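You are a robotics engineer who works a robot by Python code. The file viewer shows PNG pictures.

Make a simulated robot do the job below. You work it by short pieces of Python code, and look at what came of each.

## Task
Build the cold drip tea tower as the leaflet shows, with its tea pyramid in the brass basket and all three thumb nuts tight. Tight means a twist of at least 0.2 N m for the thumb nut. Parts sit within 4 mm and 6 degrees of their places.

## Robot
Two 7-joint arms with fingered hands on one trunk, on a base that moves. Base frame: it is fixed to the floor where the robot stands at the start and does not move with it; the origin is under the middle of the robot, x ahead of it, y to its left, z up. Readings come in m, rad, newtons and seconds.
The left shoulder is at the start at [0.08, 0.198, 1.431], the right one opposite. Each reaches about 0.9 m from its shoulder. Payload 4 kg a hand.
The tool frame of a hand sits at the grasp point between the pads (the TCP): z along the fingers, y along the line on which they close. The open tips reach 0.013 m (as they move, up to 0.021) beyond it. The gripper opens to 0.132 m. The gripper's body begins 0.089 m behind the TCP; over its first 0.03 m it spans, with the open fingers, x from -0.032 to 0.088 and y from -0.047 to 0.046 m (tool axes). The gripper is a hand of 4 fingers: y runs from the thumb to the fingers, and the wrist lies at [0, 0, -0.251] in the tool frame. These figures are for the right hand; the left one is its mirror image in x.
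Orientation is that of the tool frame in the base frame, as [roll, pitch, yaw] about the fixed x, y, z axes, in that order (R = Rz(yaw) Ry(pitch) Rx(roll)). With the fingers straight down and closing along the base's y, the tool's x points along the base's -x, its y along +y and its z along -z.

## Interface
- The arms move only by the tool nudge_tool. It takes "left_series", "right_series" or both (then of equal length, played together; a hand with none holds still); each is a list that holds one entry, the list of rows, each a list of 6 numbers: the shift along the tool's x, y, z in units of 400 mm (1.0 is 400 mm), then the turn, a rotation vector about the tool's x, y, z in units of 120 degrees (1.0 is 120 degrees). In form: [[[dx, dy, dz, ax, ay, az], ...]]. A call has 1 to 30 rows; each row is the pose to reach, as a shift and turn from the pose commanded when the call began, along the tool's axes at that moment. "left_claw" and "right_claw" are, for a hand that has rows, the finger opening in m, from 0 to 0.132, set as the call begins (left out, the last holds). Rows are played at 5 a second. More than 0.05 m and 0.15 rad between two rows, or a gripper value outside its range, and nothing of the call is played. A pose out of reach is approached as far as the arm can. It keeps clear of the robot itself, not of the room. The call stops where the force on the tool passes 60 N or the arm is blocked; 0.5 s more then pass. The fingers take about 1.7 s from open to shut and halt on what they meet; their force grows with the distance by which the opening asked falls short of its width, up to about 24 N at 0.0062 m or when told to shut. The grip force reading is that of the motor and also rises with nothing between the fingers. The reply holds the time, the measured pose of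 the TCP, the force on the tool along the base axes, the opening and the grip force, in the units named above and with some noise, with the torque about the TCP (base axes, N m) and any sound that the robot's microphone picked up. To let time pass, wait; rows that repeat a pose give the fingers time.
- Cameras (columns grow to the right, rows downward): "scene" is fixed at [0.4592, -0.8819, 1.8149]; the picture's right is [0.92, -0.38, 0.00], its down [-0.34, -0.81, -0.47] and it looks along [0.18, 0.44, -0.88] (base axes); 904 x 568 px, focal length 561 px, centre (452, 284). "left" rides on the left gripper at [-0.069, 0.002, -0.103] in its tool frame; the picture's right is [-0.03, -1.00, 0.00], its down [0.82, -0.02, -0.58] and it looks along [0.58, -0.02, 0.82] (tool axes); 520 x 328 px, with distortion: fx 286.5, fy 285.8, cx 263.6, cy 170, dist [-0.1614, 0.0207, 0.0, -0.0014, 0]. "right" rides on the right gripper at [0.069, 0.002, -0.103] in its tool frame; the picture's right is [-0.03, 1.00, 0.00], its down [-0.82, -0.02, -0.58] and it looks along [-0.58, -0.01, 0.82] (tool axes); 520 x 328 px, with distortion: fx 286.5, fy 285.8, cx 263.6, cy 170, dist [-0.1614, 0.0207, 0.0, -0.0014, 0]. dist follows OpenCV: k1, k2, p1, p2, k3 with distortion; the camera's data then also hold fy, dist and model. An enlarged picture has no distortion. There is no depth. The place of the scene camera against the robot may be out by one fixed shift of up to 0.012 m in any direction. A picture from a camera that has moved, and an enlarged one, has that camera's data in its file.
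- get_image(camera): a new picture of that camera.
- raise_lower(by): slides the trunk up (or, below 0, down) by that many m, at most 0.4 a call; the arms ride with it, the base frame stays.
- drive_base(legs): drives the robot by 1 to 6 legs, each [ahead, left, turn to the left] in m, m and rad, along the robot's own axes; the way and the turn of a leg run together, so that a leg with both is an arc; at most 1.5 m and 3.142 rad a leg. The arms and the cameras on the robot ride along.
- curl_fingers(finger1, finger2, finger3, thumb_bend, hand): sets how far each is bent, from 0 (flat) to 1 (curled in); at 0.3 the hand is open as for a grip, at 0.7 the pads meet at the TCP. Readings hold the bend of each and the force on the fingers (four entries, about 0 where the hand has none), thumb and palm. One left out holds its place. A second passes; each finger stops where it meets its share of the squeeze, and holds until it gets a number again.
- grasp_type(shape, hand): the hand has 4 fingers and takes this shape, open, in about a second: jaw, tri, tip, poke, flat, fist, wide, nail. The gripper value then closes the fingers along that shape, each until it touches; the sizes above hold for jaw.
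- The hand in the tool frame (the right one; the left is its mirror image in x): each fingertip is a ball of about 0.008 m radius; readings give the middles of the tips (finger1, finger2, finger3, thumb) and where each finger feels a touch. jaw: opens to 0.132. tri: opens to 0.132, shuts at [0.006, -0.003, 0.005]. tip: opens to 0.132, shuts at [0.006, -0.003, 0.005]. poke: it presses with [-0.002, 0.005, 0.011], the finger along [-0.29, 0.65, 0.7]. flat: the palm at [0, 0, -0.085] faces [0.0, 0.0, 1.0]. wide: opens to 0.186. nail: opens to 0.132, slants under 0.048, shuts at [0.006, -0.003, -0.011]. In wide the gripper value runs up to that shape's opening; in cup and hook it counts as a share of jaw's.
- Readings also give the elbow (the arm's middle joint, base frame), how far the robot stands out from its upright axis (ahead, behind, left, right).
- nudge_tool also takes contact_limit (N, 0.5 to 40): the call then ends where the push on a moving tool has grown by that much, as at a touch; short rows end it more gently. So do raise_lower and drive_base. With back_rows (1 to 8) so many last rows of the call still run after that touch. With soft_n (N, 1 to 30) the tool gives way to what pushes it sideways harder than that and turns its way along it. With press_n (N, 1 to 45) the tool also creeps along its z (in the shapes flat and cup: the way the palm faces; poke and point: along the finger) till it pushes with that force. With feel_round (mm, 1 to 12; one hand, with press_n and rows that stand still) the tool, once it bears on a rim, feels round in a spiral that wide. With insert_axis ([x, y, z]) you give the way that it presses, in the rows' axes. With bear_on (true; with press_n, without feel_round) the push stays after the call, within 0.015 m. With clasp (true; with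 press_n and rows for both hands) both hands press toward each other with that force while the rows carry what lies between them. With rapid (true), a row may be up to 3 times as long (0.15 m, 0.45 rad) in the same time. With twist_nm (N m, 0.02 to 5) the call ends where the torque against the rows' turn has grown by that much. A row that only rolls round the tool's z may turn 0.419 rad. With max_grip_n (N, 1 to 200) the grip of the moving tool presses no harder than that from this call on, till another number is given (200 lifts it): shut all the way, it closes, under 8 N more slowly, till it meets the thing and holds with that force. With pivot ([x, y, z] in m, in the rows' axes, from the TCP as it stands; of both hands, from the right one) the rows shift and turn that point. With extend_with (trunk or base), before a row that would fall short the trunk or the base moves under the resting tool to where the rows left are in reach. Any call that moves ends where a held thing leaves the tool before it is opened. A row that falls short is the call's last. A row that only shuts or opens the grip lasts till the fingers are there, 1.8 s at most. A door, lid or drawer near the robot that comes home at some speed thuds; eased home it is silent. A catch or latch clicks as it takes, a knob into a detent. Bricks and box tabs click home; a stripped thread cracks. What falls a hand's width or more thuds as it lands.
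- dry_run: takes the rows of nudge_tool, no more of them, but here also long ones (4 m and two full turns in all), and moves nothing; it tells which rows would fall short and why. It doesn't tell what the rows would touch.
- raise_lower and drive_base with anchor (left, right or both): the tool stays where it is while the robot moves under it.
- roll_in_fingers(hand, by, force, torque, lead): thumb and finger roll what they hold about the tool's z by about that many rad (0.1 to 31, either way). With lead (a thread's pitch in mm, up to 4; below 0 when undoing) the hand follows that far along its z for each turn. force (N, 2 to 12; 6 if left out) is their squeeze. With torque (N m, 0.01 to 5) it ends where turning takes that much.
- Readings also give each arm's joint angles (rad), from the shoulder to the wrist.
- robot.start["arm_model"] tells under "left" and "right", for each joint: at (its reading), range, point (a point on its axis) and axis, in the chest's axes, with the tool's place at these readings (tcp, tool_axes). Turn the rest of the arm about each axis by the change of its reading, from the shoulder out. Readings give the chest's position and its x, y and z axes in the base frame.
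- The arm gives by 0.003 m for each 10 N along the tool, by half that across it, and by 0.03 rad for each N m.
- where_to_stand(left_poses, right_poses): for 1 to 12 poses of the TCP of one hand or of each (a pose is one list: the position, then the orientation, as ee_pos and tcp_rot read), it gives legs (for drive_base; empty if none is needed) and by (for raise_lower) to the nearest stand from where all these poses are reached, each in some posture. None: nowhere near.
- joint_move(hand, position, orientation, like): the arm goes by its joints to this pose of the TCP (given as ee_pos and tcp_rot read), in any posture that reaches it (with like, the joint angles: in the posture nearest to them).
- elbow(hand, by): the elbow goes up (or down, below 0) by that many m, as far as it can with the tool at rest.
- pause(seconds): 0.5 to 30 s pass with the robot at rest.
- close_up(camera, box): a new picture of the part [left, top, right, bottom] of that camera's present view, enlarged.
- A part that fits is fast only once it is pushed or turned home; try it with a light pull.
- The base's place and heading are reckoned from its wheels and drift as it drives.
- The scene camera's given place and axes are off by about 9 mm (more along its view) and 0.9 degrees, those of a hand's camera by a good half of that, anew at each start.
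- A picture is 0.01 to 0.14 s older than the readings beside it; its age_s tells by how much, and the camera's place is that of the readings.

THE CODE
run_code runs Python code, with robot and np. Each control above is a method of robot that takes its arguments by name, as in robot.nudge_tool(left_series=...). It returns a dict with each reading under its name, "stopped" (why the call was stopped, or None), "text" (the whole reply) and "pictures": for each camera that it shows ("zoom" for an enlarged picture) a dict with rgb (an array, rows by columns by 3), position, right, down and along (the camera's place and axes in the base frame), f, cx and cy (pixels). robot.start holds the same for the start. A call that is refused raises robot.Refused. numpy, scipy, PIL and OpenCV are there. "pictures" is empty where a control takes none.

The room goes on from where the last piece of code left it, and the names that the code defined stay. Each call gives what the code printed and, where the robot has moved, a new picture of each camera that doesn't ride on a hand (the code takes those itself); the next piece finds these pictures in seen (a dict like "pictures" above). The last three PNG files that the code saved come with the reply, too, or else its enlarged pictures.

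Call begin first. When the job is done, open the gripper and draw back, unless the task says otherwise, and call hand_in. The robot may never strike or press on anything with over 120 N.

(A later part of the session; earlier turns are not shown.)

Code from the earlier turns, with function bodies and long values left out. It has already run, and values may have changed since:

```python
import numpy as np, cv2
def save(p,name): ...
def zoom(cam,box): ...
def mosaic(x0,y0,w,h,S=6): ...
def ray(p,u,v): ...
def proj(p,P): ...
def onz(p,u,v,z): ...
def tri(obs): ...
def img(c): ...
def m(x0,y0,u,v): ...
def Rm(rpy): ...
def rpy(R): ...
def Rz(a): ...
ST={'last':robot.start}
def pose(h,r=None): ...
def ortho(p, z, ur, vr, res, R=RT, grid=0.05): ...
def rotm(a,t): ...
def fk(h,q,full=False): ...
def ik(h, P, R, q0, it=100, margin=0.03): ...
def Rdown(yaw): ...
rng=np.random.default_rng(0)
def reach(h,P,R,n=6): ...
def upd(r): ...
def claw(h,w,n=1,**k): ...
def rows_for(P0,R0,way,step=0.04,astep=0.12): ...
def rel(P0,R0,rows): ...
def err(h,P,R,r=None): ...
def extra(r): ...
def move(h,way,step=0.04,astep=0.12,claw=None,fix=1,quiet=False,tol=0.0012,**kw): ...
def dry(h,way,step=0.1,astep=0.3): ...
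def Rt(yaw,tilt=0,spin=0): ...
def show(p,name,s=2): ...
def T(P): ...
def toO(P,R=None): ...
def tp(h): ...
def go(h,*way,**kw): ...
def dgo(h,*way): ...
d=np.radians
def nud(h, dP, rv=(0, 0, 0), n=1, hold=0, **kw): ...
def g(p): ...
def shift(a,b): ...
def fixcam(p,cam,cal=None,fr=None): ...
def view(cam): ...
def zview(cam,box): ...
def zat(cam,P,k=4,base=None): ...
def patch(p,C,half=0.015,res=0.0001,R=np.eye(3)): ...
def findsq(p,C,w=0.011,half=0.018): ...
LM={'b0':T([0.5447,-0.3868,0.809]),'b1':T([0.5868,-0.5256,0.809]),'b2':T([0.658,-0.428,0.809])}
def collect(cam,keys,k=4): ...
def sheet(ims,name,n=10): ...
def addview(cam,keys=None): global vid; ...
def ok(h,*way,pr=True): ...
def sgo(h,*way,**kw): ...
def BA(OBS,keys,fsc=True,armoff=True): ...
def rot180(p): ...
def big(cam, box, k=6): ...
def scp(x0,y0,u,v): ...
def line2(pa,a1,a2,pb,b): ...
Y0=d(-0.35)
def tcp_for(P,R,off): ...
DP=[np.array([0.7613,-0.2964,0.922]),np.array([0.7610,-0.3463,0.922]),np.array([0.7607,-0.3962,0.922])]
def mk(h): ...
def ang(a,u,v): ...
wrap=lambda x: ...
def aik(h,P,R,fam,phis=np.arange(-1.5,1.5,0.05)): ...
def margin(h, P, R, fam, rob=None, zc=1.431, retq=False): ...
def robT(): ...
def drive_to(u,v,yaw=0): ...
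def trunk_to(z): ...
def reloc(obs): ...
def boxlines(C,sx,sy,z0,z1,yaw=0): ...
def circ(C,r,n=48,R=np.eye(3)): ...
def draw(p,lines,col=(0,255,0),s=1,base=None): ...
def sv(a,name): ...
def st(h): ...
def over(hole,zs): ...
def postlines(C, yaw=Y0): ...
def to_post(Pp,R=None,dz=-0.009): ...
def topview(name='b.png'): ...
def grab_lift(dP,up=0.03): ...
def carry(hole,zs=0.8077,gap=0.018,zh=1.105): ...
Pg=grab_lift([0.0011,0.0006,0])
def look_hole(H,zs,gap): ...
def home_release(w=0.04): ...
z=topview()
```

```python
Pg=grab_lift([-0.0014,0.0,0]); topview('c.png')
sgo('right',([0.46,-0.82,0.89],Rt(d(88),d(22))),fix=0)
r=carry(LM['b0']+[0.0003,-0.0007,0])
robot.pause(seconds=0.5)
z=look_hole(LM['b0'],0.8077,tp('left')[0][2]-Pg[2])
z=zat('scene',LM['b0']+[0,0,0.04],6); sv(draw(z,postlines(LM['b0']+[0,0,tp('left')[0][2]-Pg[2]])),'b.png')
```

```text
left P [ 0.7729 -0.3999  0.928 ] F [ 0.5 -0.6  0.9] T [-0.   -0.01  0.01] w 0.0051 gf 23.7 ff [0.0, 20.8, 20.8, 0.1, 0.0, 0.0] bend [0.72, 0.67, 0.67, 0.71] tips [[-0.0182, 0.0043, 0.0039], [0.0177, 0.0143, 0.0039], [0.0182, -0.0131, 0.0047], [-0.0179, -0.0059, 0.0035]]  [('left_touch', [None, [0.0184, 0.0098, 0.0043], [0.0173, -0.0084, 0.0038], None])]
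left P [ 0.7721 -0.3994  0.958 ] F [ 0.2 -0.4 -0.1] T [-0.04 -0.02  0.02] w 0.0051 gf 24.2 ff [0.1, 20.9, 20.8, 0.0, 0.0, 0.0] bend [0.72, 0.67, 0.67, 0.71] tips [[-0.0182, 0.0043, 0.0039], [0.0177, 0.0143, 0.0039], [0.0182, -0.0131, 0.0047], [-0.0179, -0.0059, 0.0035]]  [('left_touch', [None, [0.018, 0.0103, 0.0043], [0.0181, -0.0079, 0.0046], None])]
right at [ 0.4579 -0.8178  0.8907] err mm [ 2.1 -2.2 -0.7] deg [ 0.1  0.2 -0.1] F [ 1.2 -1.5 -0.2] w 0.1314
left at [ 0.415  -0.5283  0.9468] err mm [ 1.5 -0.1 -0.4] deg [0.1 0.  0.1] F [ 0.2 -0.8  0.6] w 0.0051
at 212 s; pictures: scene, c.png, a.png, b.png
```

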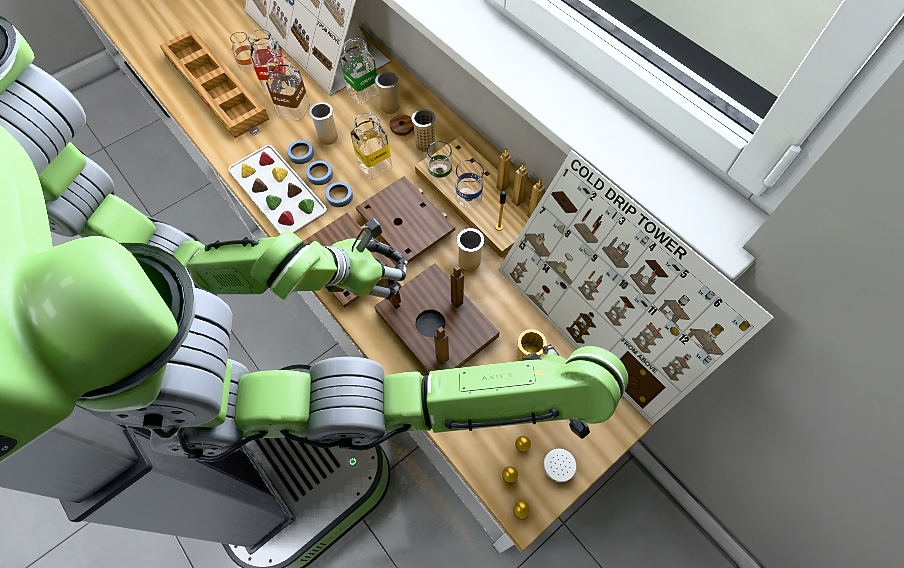

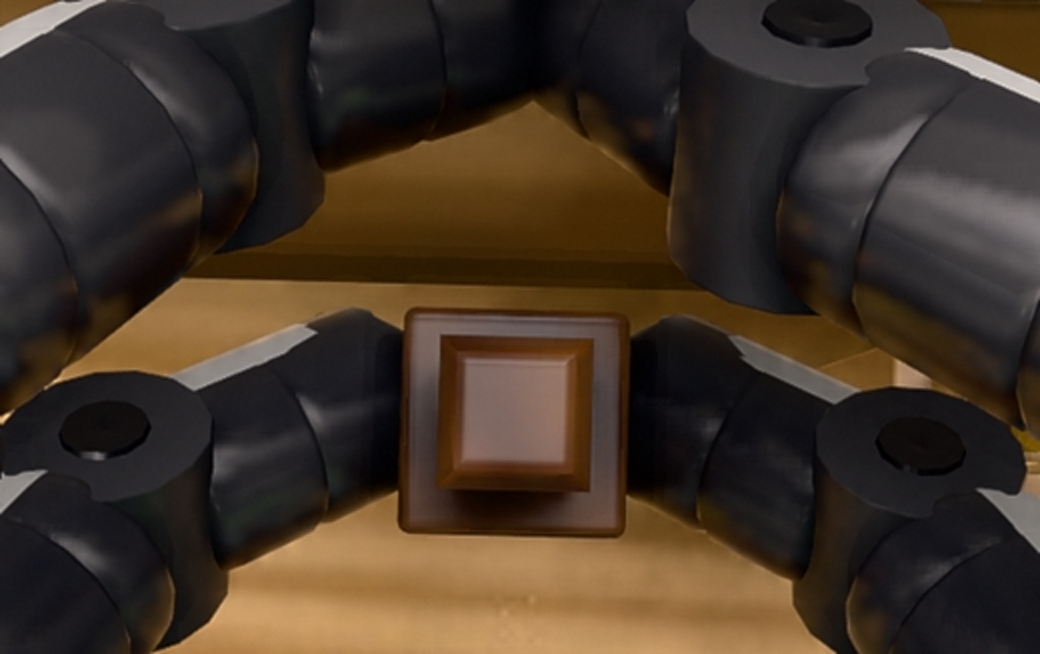

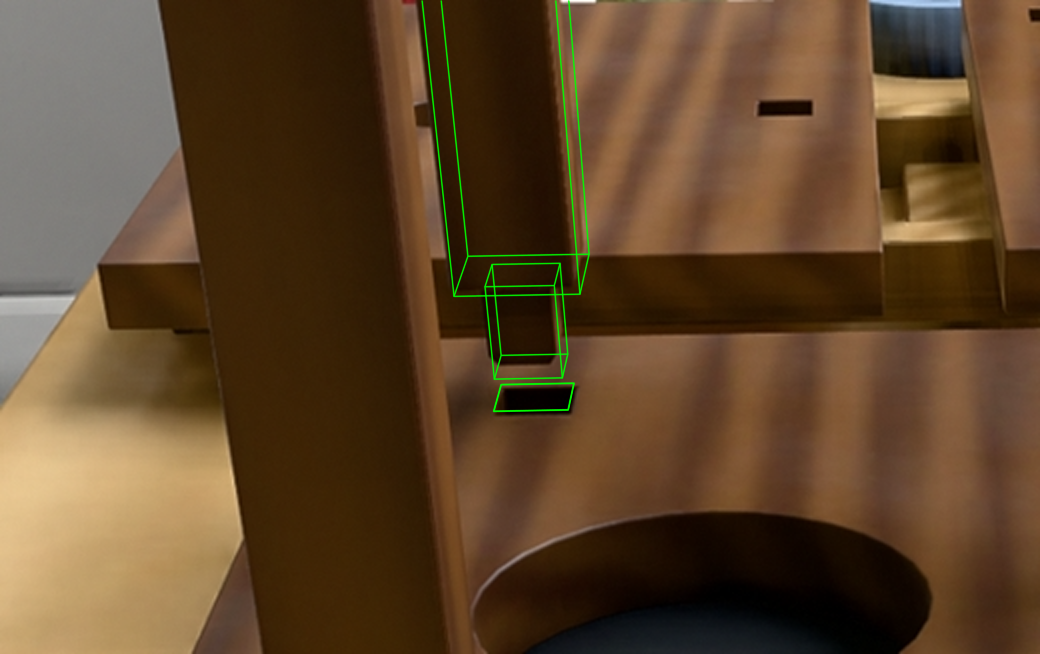

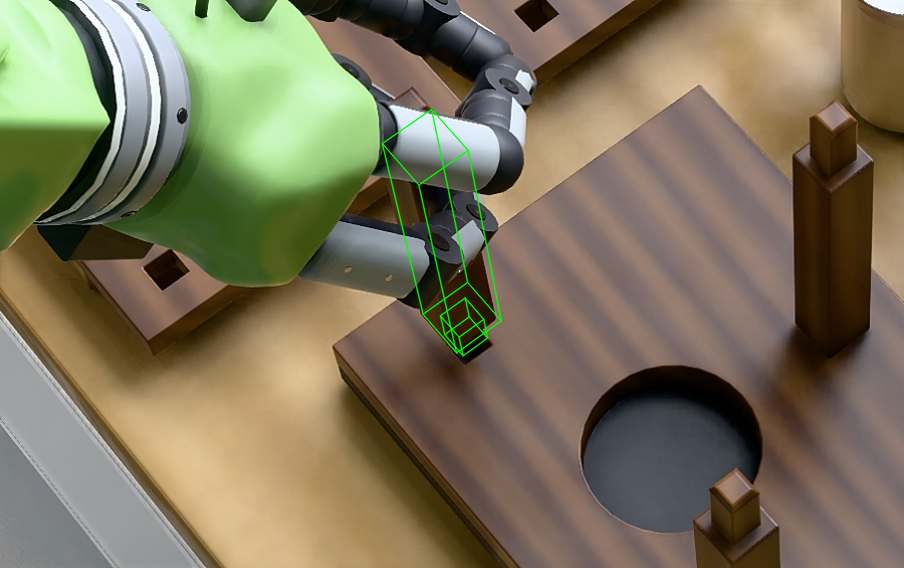

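```python
nud('left',[0.0012,0,-0.003])
r=nud('left',[0,0,-0.021],n=10,contact_limit=4); st('left'); print(Pg)
z=look_hole(LM['b0'],0.8077,0)
```

```text
! stopped in row 10 (left hand): the force on the tool changed by as much as was asked; the commanded pose now lies on the row's line, as far along as the tool got stopped in row 10 (left hand): the force on the tool changed by as much as was asked; the commanded pose now lies on the row's line, as far along as the tool got
left P [ 0.4184 -0.5303  0.9265] F [0.  0.8 0.4] T [ 0.01  0.03 -0.01] w 0.005 gf 24.3 ff [0.0, 21.7, 21.5, 0.1, 0.0, 0.0] bend [0.72, 0.67, 0.67, 0.71] tips [[-0.0182, 0.0043, 0.0039], [0.0177, 0.0143, 0.0039], [0.0182, -0.0131, 0.0047], [-0.0179, -0.0059, 0.0035]] stopped in row 10 (left hand): the force on the tool changed by as much as was asked; the commanded pose now lies on the row's line, as far along as the tool got [('left_touch', [None, [0.0175, 0.0094, 0.0041], [0.0188, -0.0084, 0.0042], None])]
[ 0.7729 -0.3999  0.928 ]
at 216 s; pictures: scene, a.png
```

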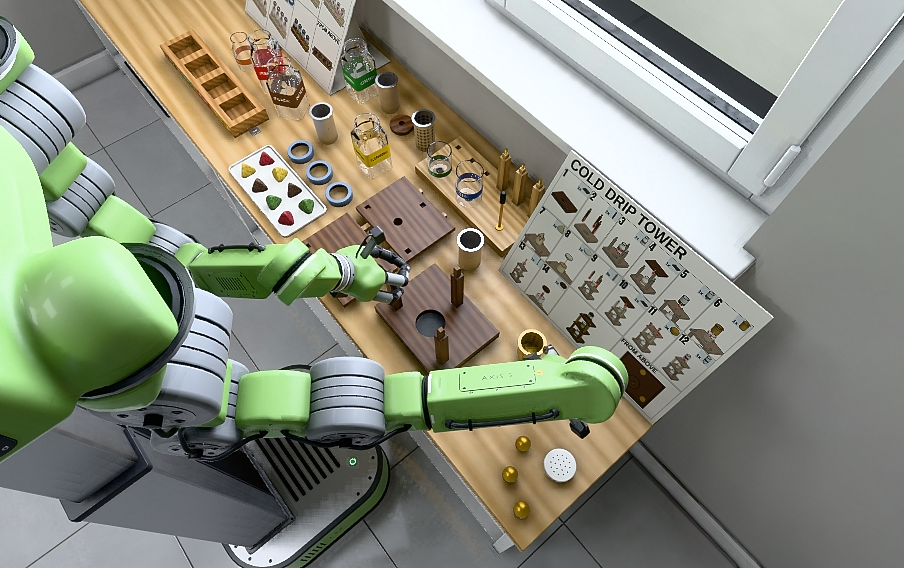

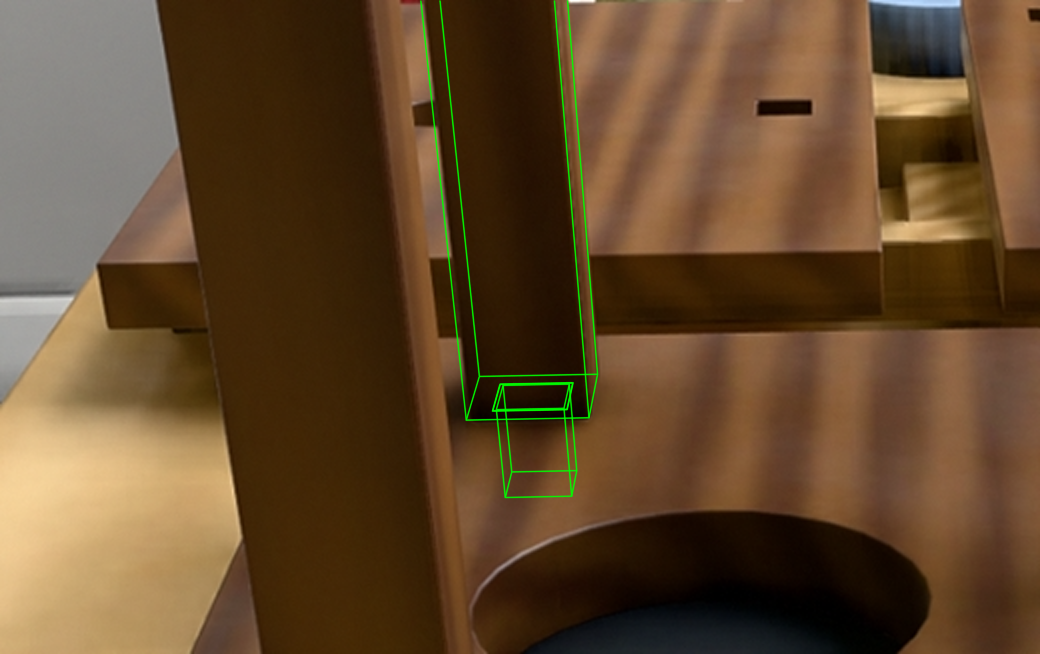

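```python
home_release()
sgo('left',([0.45,-0.60,1.03],Rt(0,d(32))),claw=0.132); robot.pause(seconds=0.5)
def fitcirc(p,C,r,sign=0,span=0.004,R=np.eye(3),n=120,arc=None,chan=None):
    # find a circle on the plane through C; returns centre, radius, inlier share
    C=np.array(C,float)
    im=p['rgb'].astype(np.float32); im=cv2.GaussianBlur(np.log(im+20),(0,0),0.8)
    for it in range(3):
        A=np.linspace(0,2*np.pi,n,endpoint=False) if arc is None else np.linspace(arc[0],arc[1],n)
        ts=np.linspace(-span,span,161)
        D=np.stack([np.cos(A),np.sin(A),0*A],1)@R.T
        P=C+D[:,None,:]*(r+ts)[None,:,None]
        uv=proj(p,P.reshape(-1,3)).reshape(n,len(ts),2).astype(np.float32)
        pr=cv2.remap(im,uv[...,0],uv[...,1],cv2.INTER_LINEAR,borderMode=cv2.BORDER_REPLICATE)
        gr=np.gradient(pr,axis=1)
        sc=np.linalg.norm(gr,axis=2) if sign==0 else sign*(gr[...,chan] if chan is not None else gr.sum(2))
        rr=r+ts[sc.argmax(1)]; M=np.stack([np.cos(A),np.sin(A),np.ones(n)],1)
        best=None
        for k in range(200):
            i=rng.choice(n,3,replace=False)
            try: x=np.linalg.solve(M[i],rr[i])
            except: continue
            inl=np.abs(M@x-rr)<0.00025
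            if best is None or inl.sum()>best.sum(): best=inl
        x=np.linalg.lstsq(M[best],rr[best],rcond=None)[0]
        C=C+R@np.array([x[0],x[1],0]); r=x[2]; span=max(span*0.5,0.001)
    return C,r,best.mean()
z=zat('left',[0.43,-0.6,0.8077],3)
print(fitcirc(z,[0.432,-0.6,0.8077],0.028,1,0.008,chan=0))
zs=zat('scene',[0.43,-0.6,0.8077],6); print(fitcirc(zs,[0.432,-0.6,0.8077],0.028,1,0.008,chan=0))
B_=big('left',[130,60,390,250],4)
L_=sum([boxlines(LM[k],0.01,0.01,0.947,0.947,Y0)+boxlines(LM[k],0.018,0.018,0.8077,0.922,Y0) for k in ['b0','b1','b2']],[])
sv(draw(B_,L_),'a.png')
print(ST['last']['left_joint angles'])
```

```text
! stopped in row 5 (left hand): the force on the tool changed by as much as was asked; the commanded pose now lies on the row's line, as far along as the tool got stopped in row 5 (left hand): the force on the tool changed by as much as was asked; the commanded pose now lies on the row's line, as far along as the tool got
left P [ 0.4183 -0.5299  0.9263] F [ 0.1 -0.1  2.4] T [-0.    0.02  0.  ] w 0.0051 gf 24.3 ff [0.0, 22.7, 22.5, 0.0, 0.0, 0.0] bend [0.72, 0.67, 0.67, 0.71] tips [[-0.0182, 0.0043, 0.0039], [0.0177, 0.0143, 0.0039], [0.0182, -0.0131, 0.0047], [-0.0179, -0.0059, 0.0035]] stopped in row 5 (left hand): the force on the tool changed by as much as was asked; the commanded pose now lies on the row's line, as far along as the tool got [('left_touch', [None, [0.018, 0.0098, 0.0035], [0.0174, -0.0075, 0.0034], None])]
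left at [ 0.4514 -0.5997  1.0285] err mm [-1.4 -0.3  1.5] deg [ 0.2  0.  -0.3] F [-0.1 -0.8 -0.2] w 0.1319
(array([ 0.4315, -0.6007,  0.8077]), np.float64(0.028882280132179333), np.float64(0.625))
(array([ 0.433 , -0.6   ,  0.8077]), np.float64(0.02931231723168819), np.float64(0.825))
[-0.998, 0.026, 0.904, 1.372, 1.662, 2.499, -1.815]
at 225 s; pictures: scene, a.png
```

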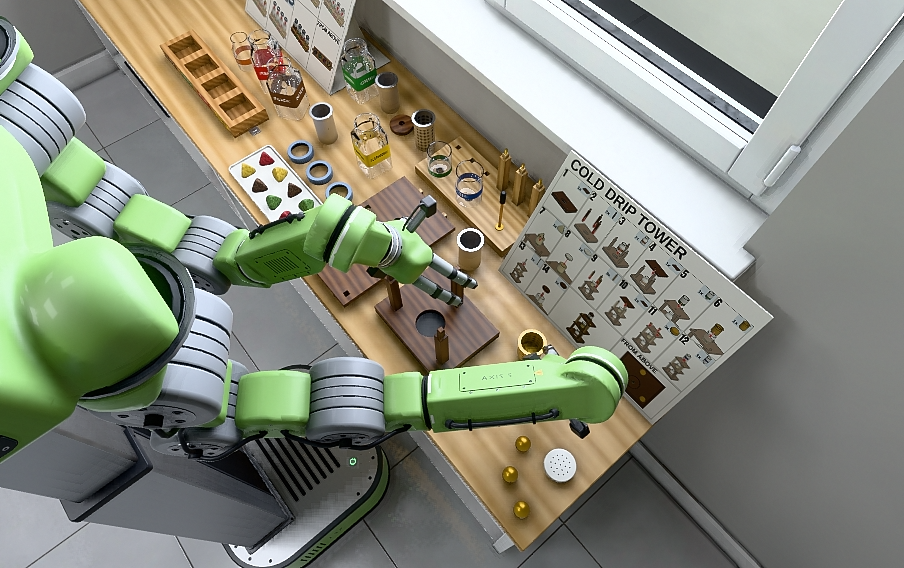

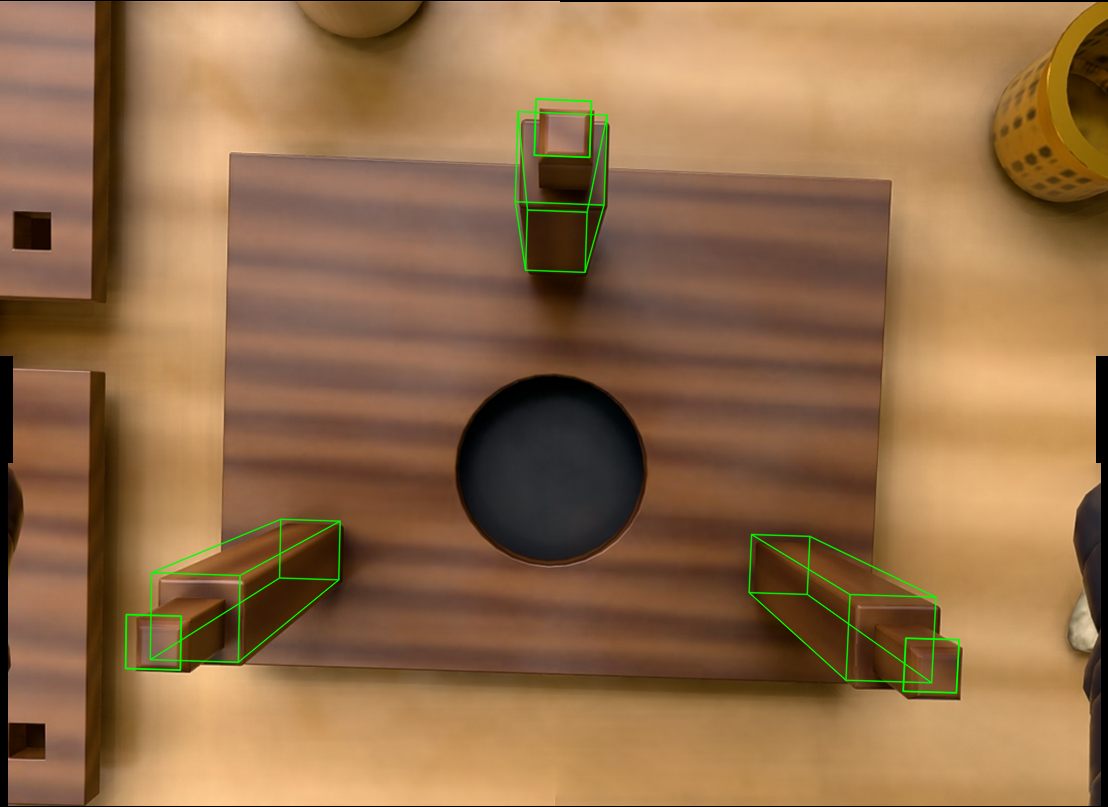

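```python
CEN=np.array([0.4330,-0.6000,0.8077])
sgo('right',([0.42,-0.86,0.92],Rt(d(80),d(20))),fix=0)
trunk_to(1.43)
sgo('left',([0.50,-0.35,1.10],Rt(0,d(32))),fix=0)
print(tp('right')[0])
drive_to(-0.015,-0.05)
sgo('left',([0.50,0.25,1.06],Rt(d(10),d(30))),fix=0); robot.pause(seconds=0.5)
LA=view('left'); show(LA,'a.png')
LB=big('left',[150,40,370,240],4); save(LB,'b.png')
```

```text
right at [ 0.4206 -0.8613  0.9188] err mm [-0.6  1.3  1.2] deg [ 0.2  0.3 -0.2] F [-0.4  0.5  0.1] w 0.1314
trunk None  1.4263
left at [ 0.5013 -0.35    1.0996] err mm [-1.3 -0.   0.4] deg [0.2 0.  0.2] F [ 0.1 -0.3 -0.2] w 0.1319
[ 0.421  -0.8624  1.0427]
drive None  [-0.0231 -0.051   0.0047]
left at [0.4968 0.2491 1.0616] err mm [ 3.2  0.9 -1.6] deg [-0.2 -0.   0.1] F [-0.4 -0.2  0.1] w 0.1319
at 235 s; pictures: scene, a.png, b.png
```

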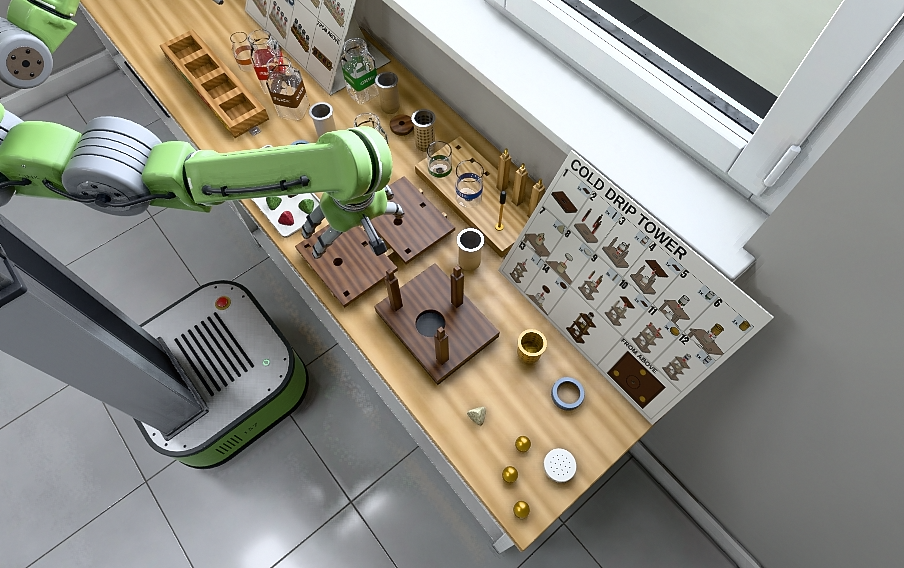

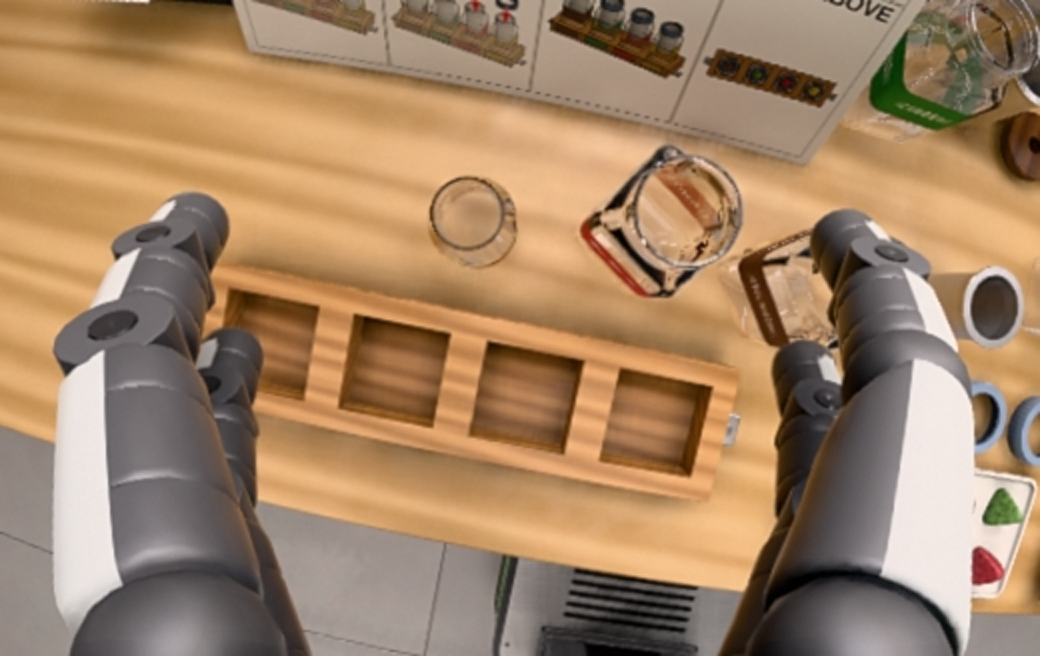

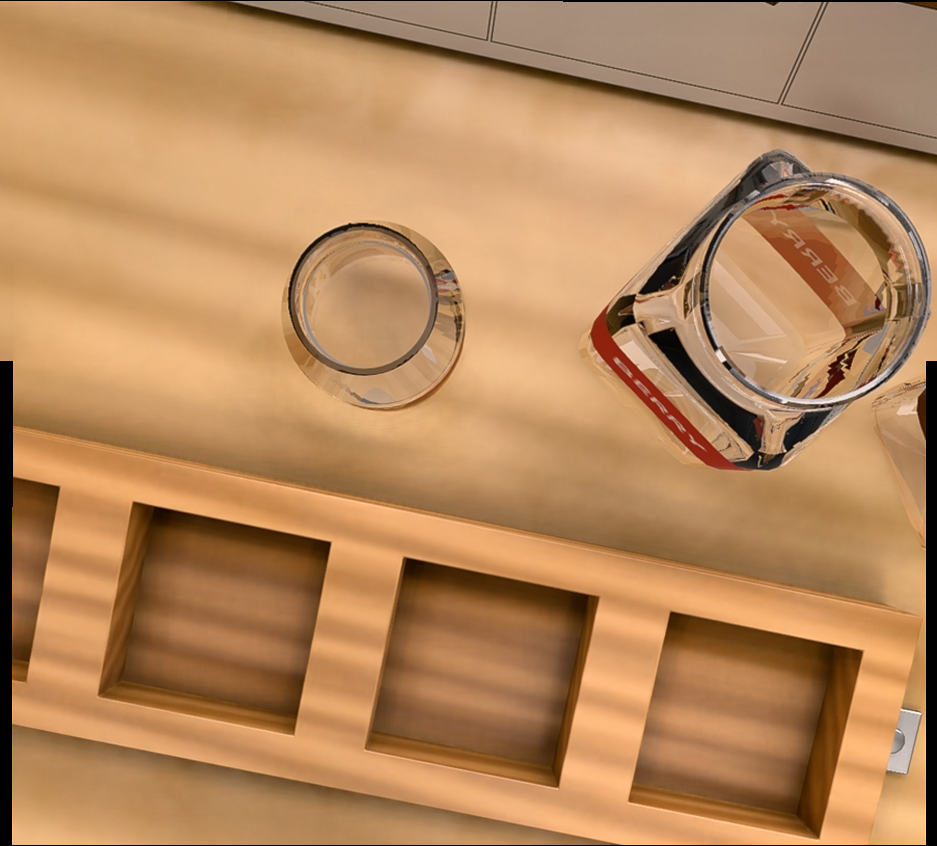

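```python
X,e=tri([(LB,363,299),scp(200,0,234,226)]); print(X,e, 74/LB['f']*((X-LB['position'])@LB['along']))
Xb,e=tri([(LB,817,291),scp(200,0,345,232)]); print('berry',Xb,e)
print(ST['last']['left_joint angles'])
sgo('left',([0.40,0.29,1.0],Rt(d(5),d(60))),([0.37,0.30,0.92],Rt(d(5),d(85))),fix=0); robot.pause(seconds=0.5)
LC=zat('left',X+[0,0,-0.04],3); show(LC,'a.png'); show(view('left'),'b.png')
```

```text
[0.5411 0.2881 0.8632] [0.2, 0.2] 0.02088599255661539
berry [0.5537 0.179  0.9223] [3.6, 3.6]
[0.253, -0.312, 0.77, 1.733, 2.494, 2.049, -2.328]
dry: left hand would fall short: row 2, 3, 4, 5, 6 (row 2: joint 5 at its end (1 is at the shoulder); short by 0.028 m and 0.122 rad; another posture of the arm reaches the last pose; with extend_with the robot looks for a place from which the rows are in reach) | left fingertips at the last pose, as now bent (base frame): [[0.244, 0.464, 0.936], [0.242, 0.463, 0.9], [0.298, 0.326, 0.9], [0.3, 0.327, 0.936]]
at 236 s; pictures: scene, a.png, b.png
```

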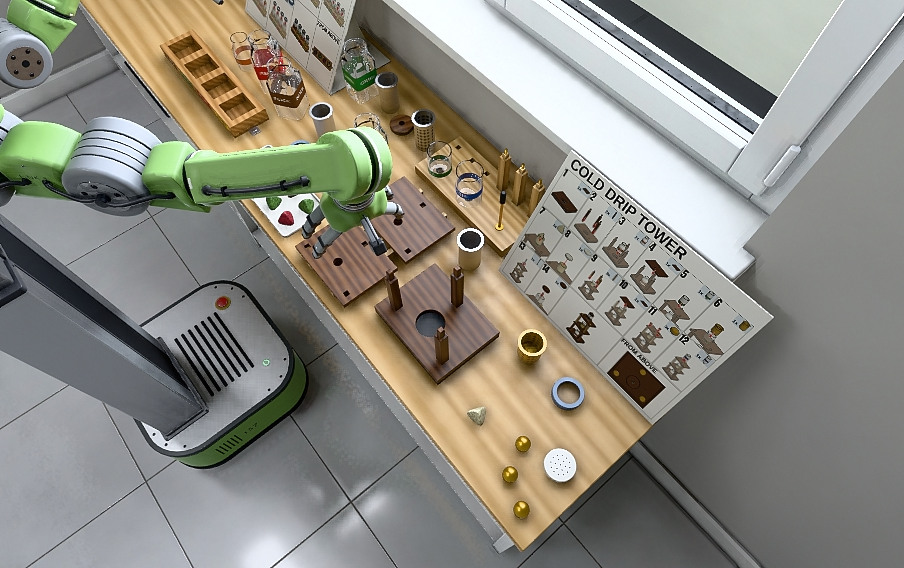

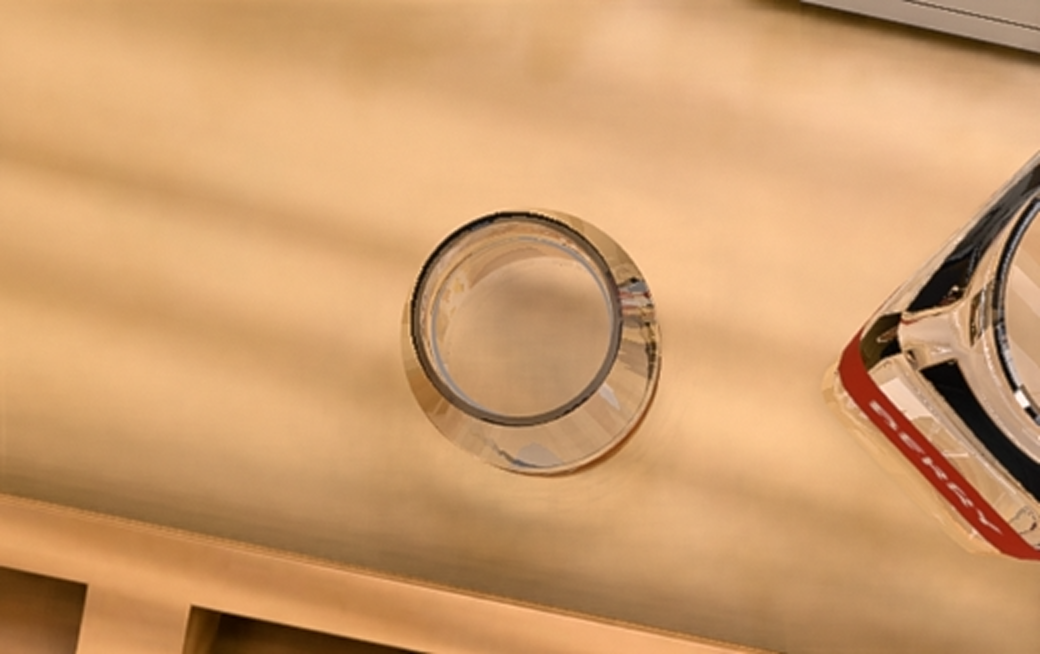

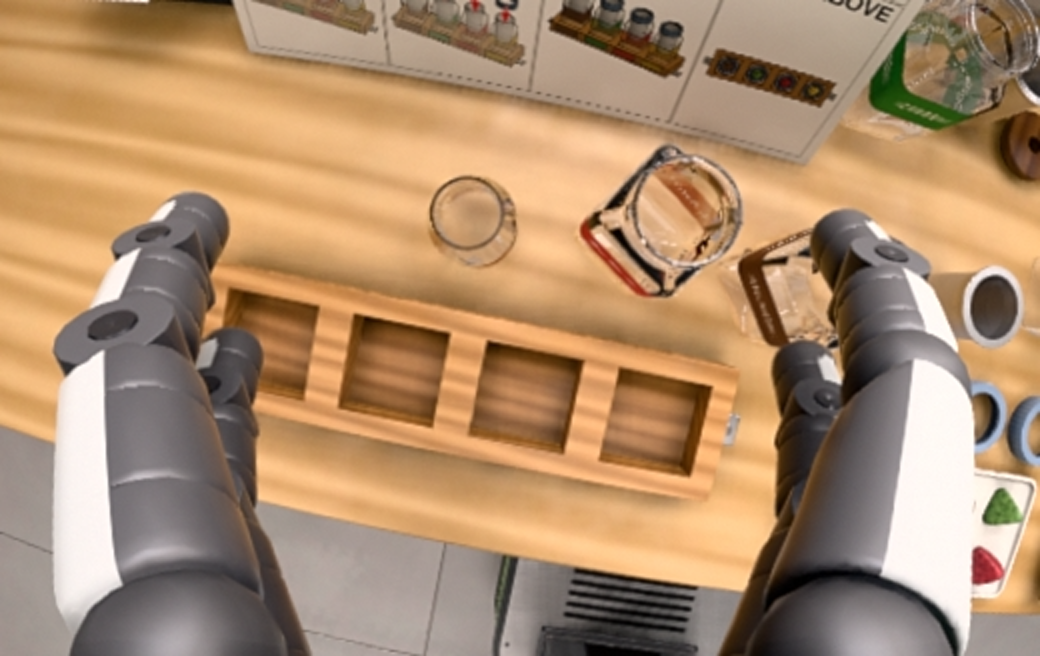

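```python
RC=Rt(d(90),0)
sgo('left',([0.53,0.29,1.02],Rt(d(45),d(10))),([0.541,0.288,0.98],RC),[0.541,0.288,0.92],claw=0.066); robot.pause(seconds=0.5)
LC=big('left',[170,20,350,200],4); 
sv(draw(LC,circ(X,0.021)+circ(X*[1,1,0]+[0,0,0.778],0.028)),'a.png'); show(view('left'),'b.png')
save(zat('scene',X,6),'c.png')
```

```text
left at [0.5404 0.2882 0.9207] err mm [ 0.6 -0.2 -0.7] deg [ 0.1  0.1 -0.1] F [-0.9  1.   0.9] w 0.0658
at 241 s; pictures: scene, a.png, b.png, c.png
```

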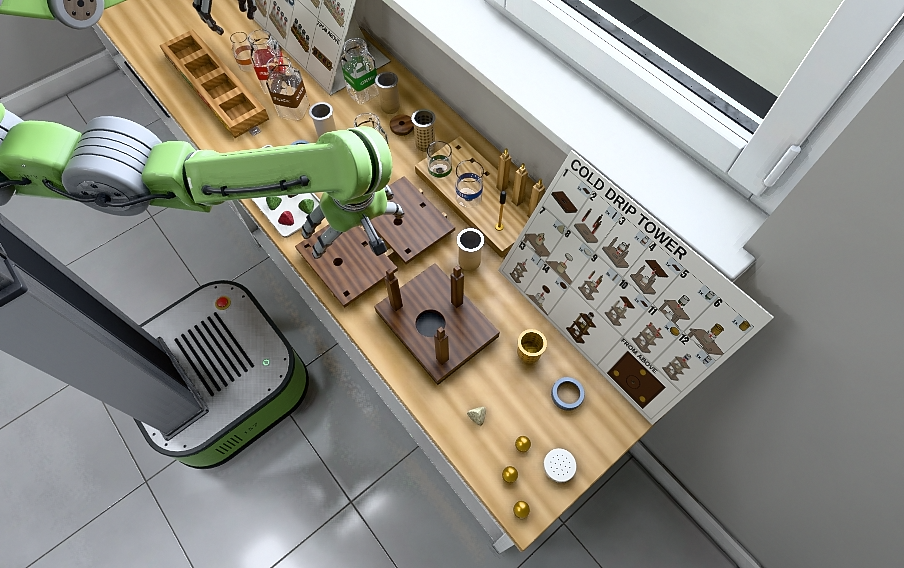

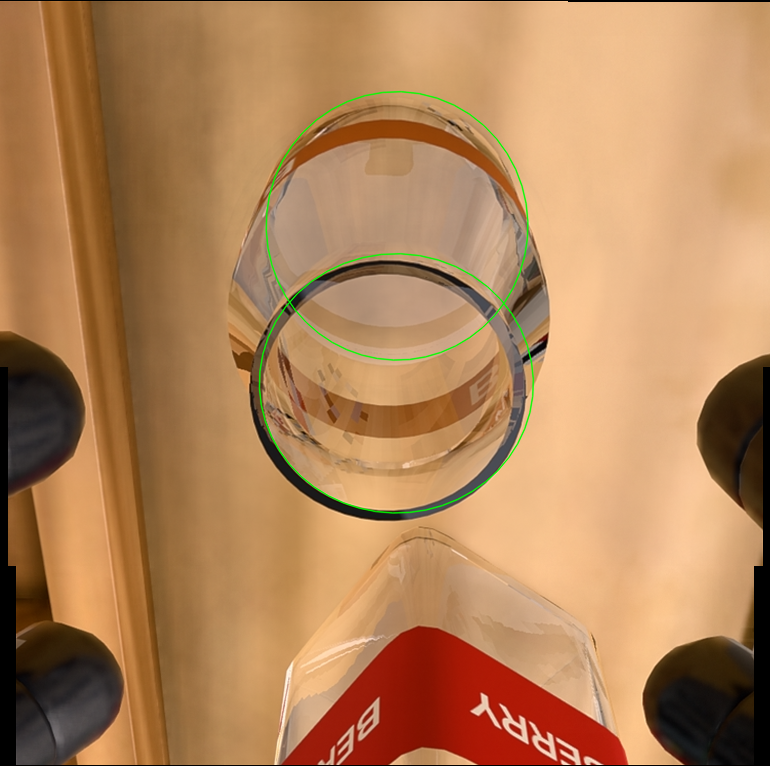

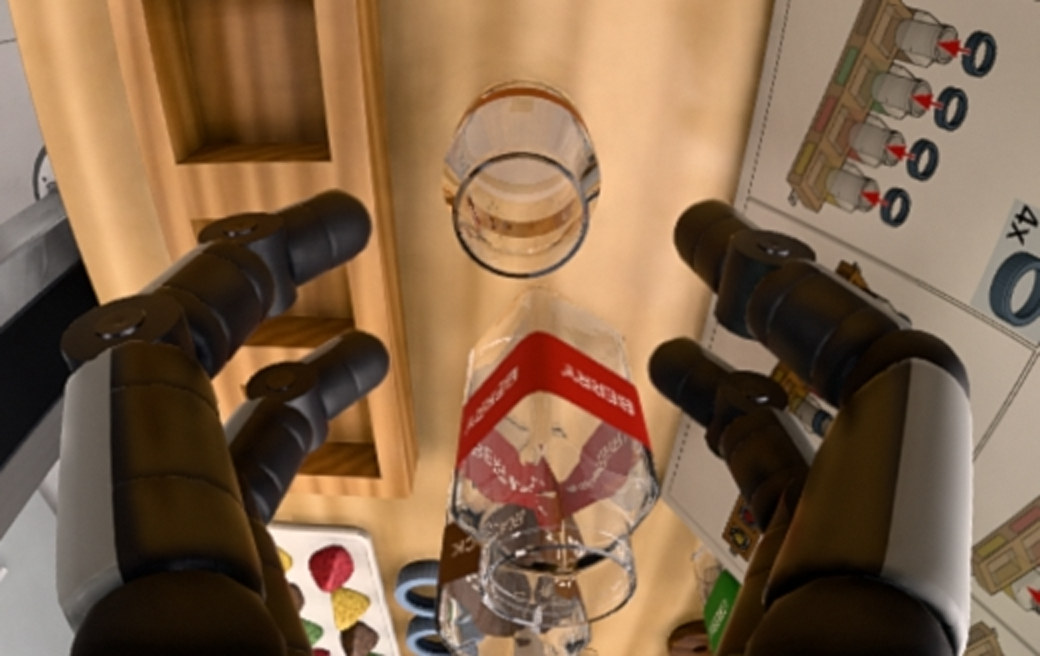

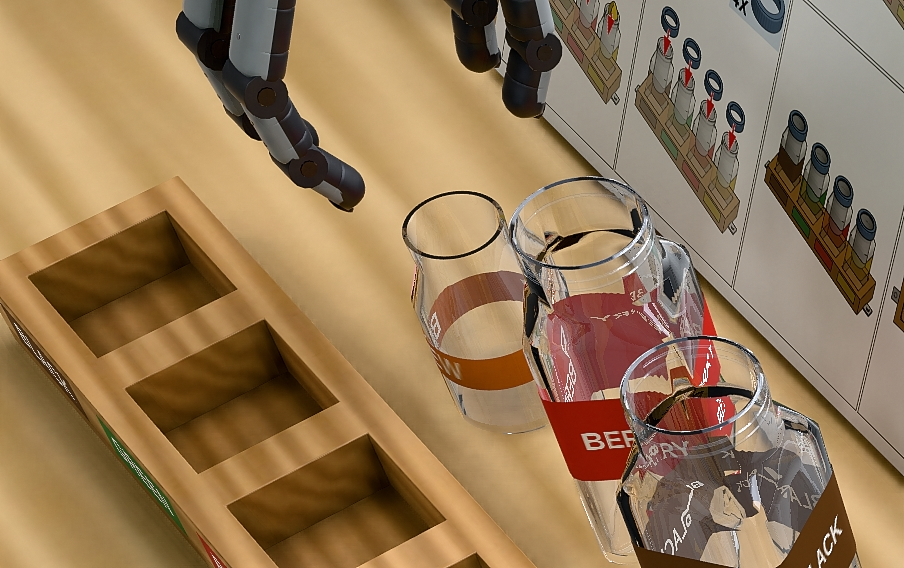

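```python
X2,e=tri([(LB,363,299),(LC,388,391)]); print(X2,e)
print(fitcirc(LC,X2,0.021,1,0.0015))
X2[2]=0.864; X2=onz(LC,388,391,0.864); print(X2)
go('left',[X2[0],X2[1],0.89]); go('left',[X2[0],X2[1],0.8615],contact_limit=3,step=0.01)
show(view('left'),'a.png')
claw('left',0.0,n=4,max_grip_n=14); st('left')
show(view('left'),'b.png'); save(zat('scene',X,6),'c.png')
```

```text
[0.5405 0.2882 0.8635] [0.7, 0.7]
(array([0.5398, 0.287 , 0.8635]), np.float64(0.021189360496252654), np.float64(0.9666666666666667))
[0.5398 0.2886 0.864 ]
left at [0.5411 0.2881 0.8884] err mm [-1.3  0.5  1.6] deg [ 0.1 -0.1 -0.1] F [-1.5  0.  -1. ] w 0.0658
left at [0.5402 0.2897 0.8628] err mm [-0.4 -1.2 -1.3] deg [-0.1 -0.1  0.1] F [-1.1  0.1  0. ] w 0.0658
left P [0.5399 0.2894 0.8624] F [-0.1  0.8  0.5] T [-0.01  0.03  0.03] w 0.0 gf 14.0 ff [0.0, 0.0, 0.0, 0.0, 0.0, 0.1] bend [0.71, 0.71, 0.71, 0.7] tips [[-0.018, 0.0065, 0.0045], [0.0175, 0.0046, 0.0042], [0.0175, -0.006, 0.0039], [-0.0182, -0.0032, 0.0054]]  []
at 247 s; pictures: scene, a.png, b.png, c.png
```

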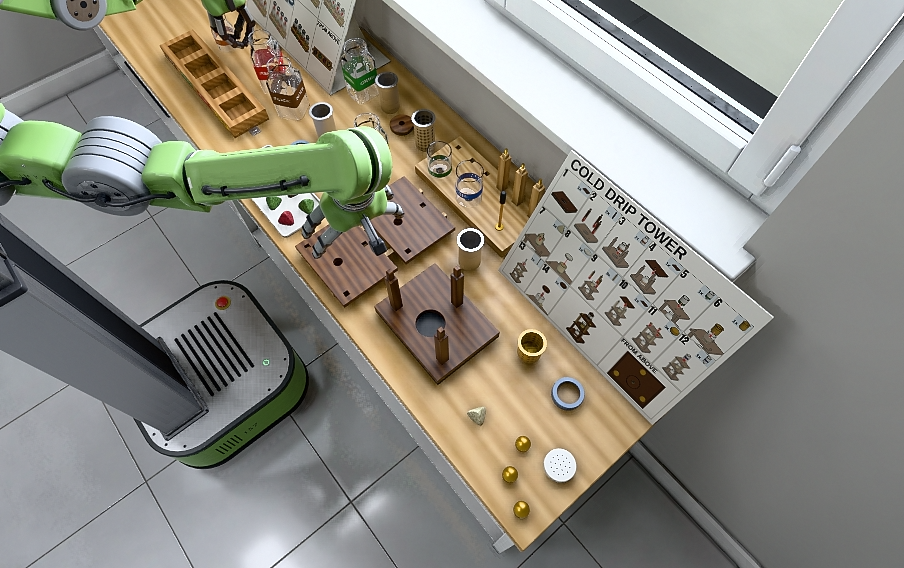

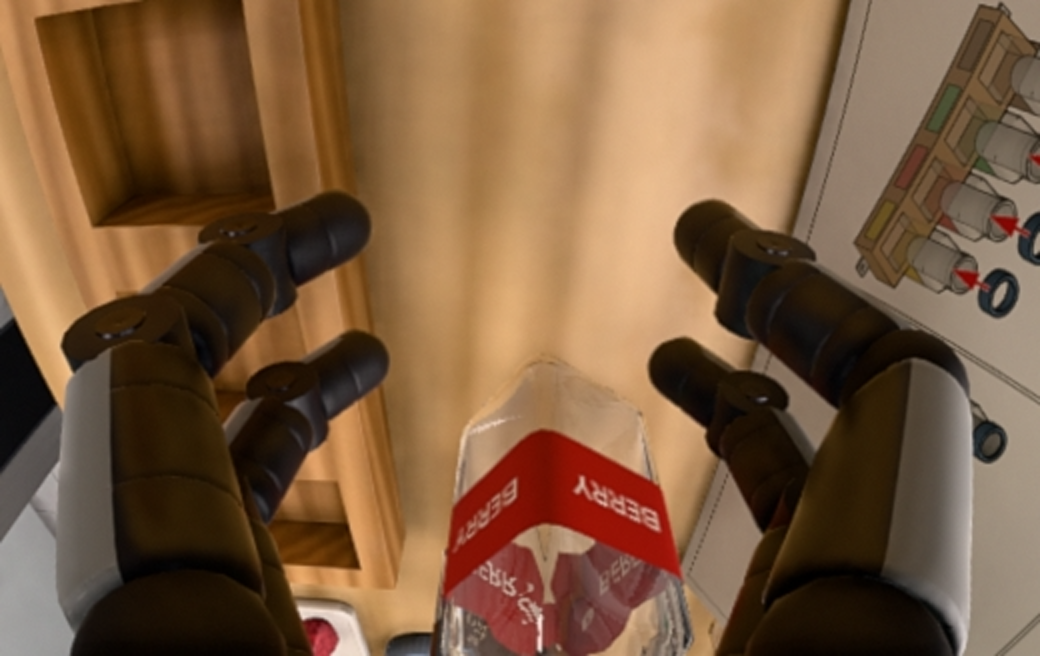

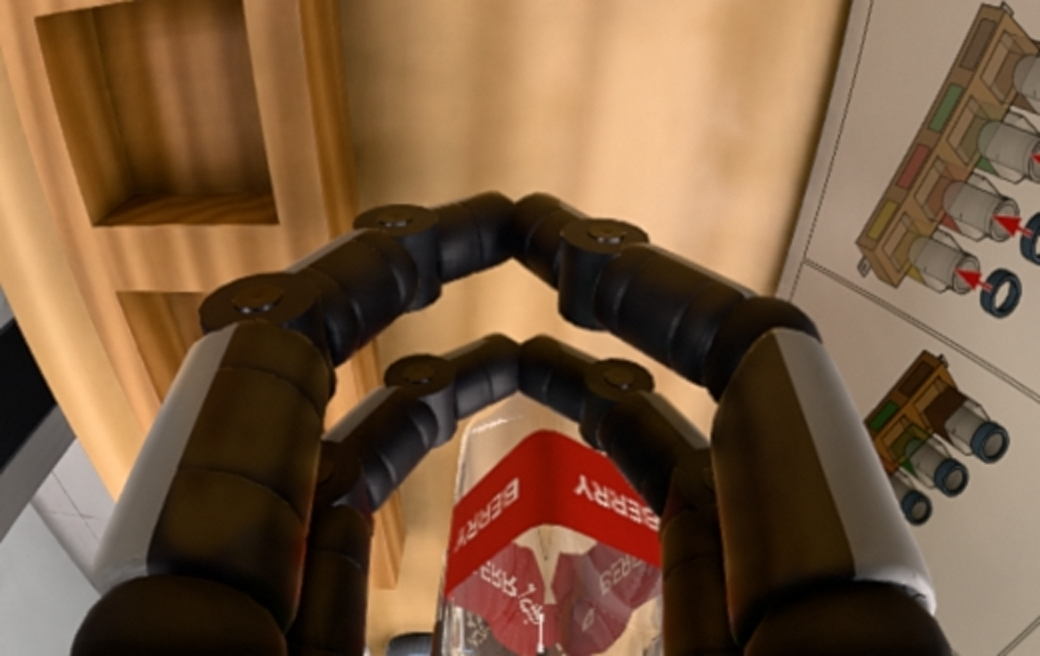

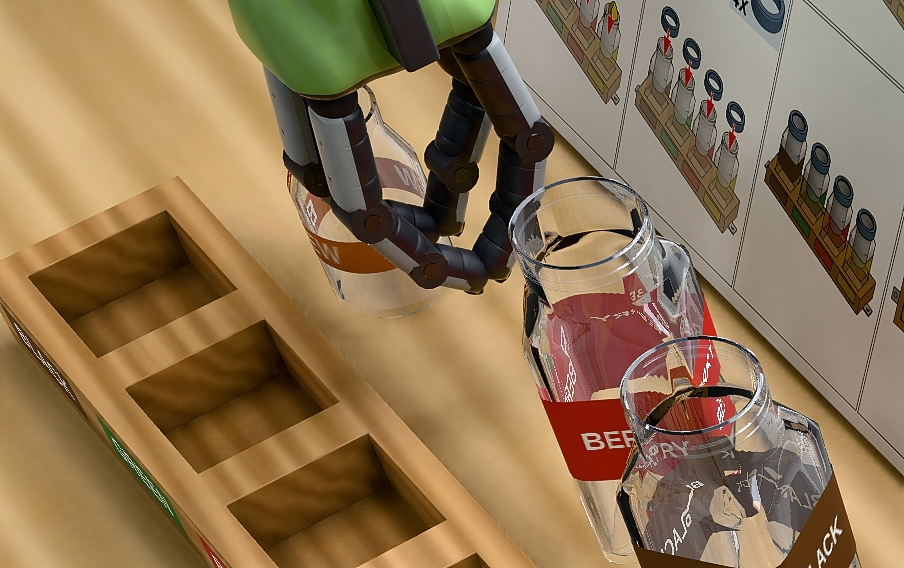

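```python
go('left',[X2[0],X2[1],0.98],fix=0)
sgo('left',[0.54,0.39,0.97],claw=0.066); robot.pause(seconds=1.0)
LA=view('left'); show(LA,'a.png')
SZ1=zat('scene',[0.54,0.40,0.83],6); save(SZ1,'b.png')
```

```text
left at [0.5366 0.2897 0.9834] err mm [ 3.3 -1.1 -3.4] deg [-0.1  0.2 -0. ] F [-0.1  0.3  0.2] w 0.0
left at [0.5387 0.3902 0.9712] err mm [ 1.3 -0.2 -1.2] deg [ 0.1 -0.1 -0.1] F [-0.6  0.1 -0.2] w 0.0661
at 251 s; pictures: scene, a.png, b.png
```

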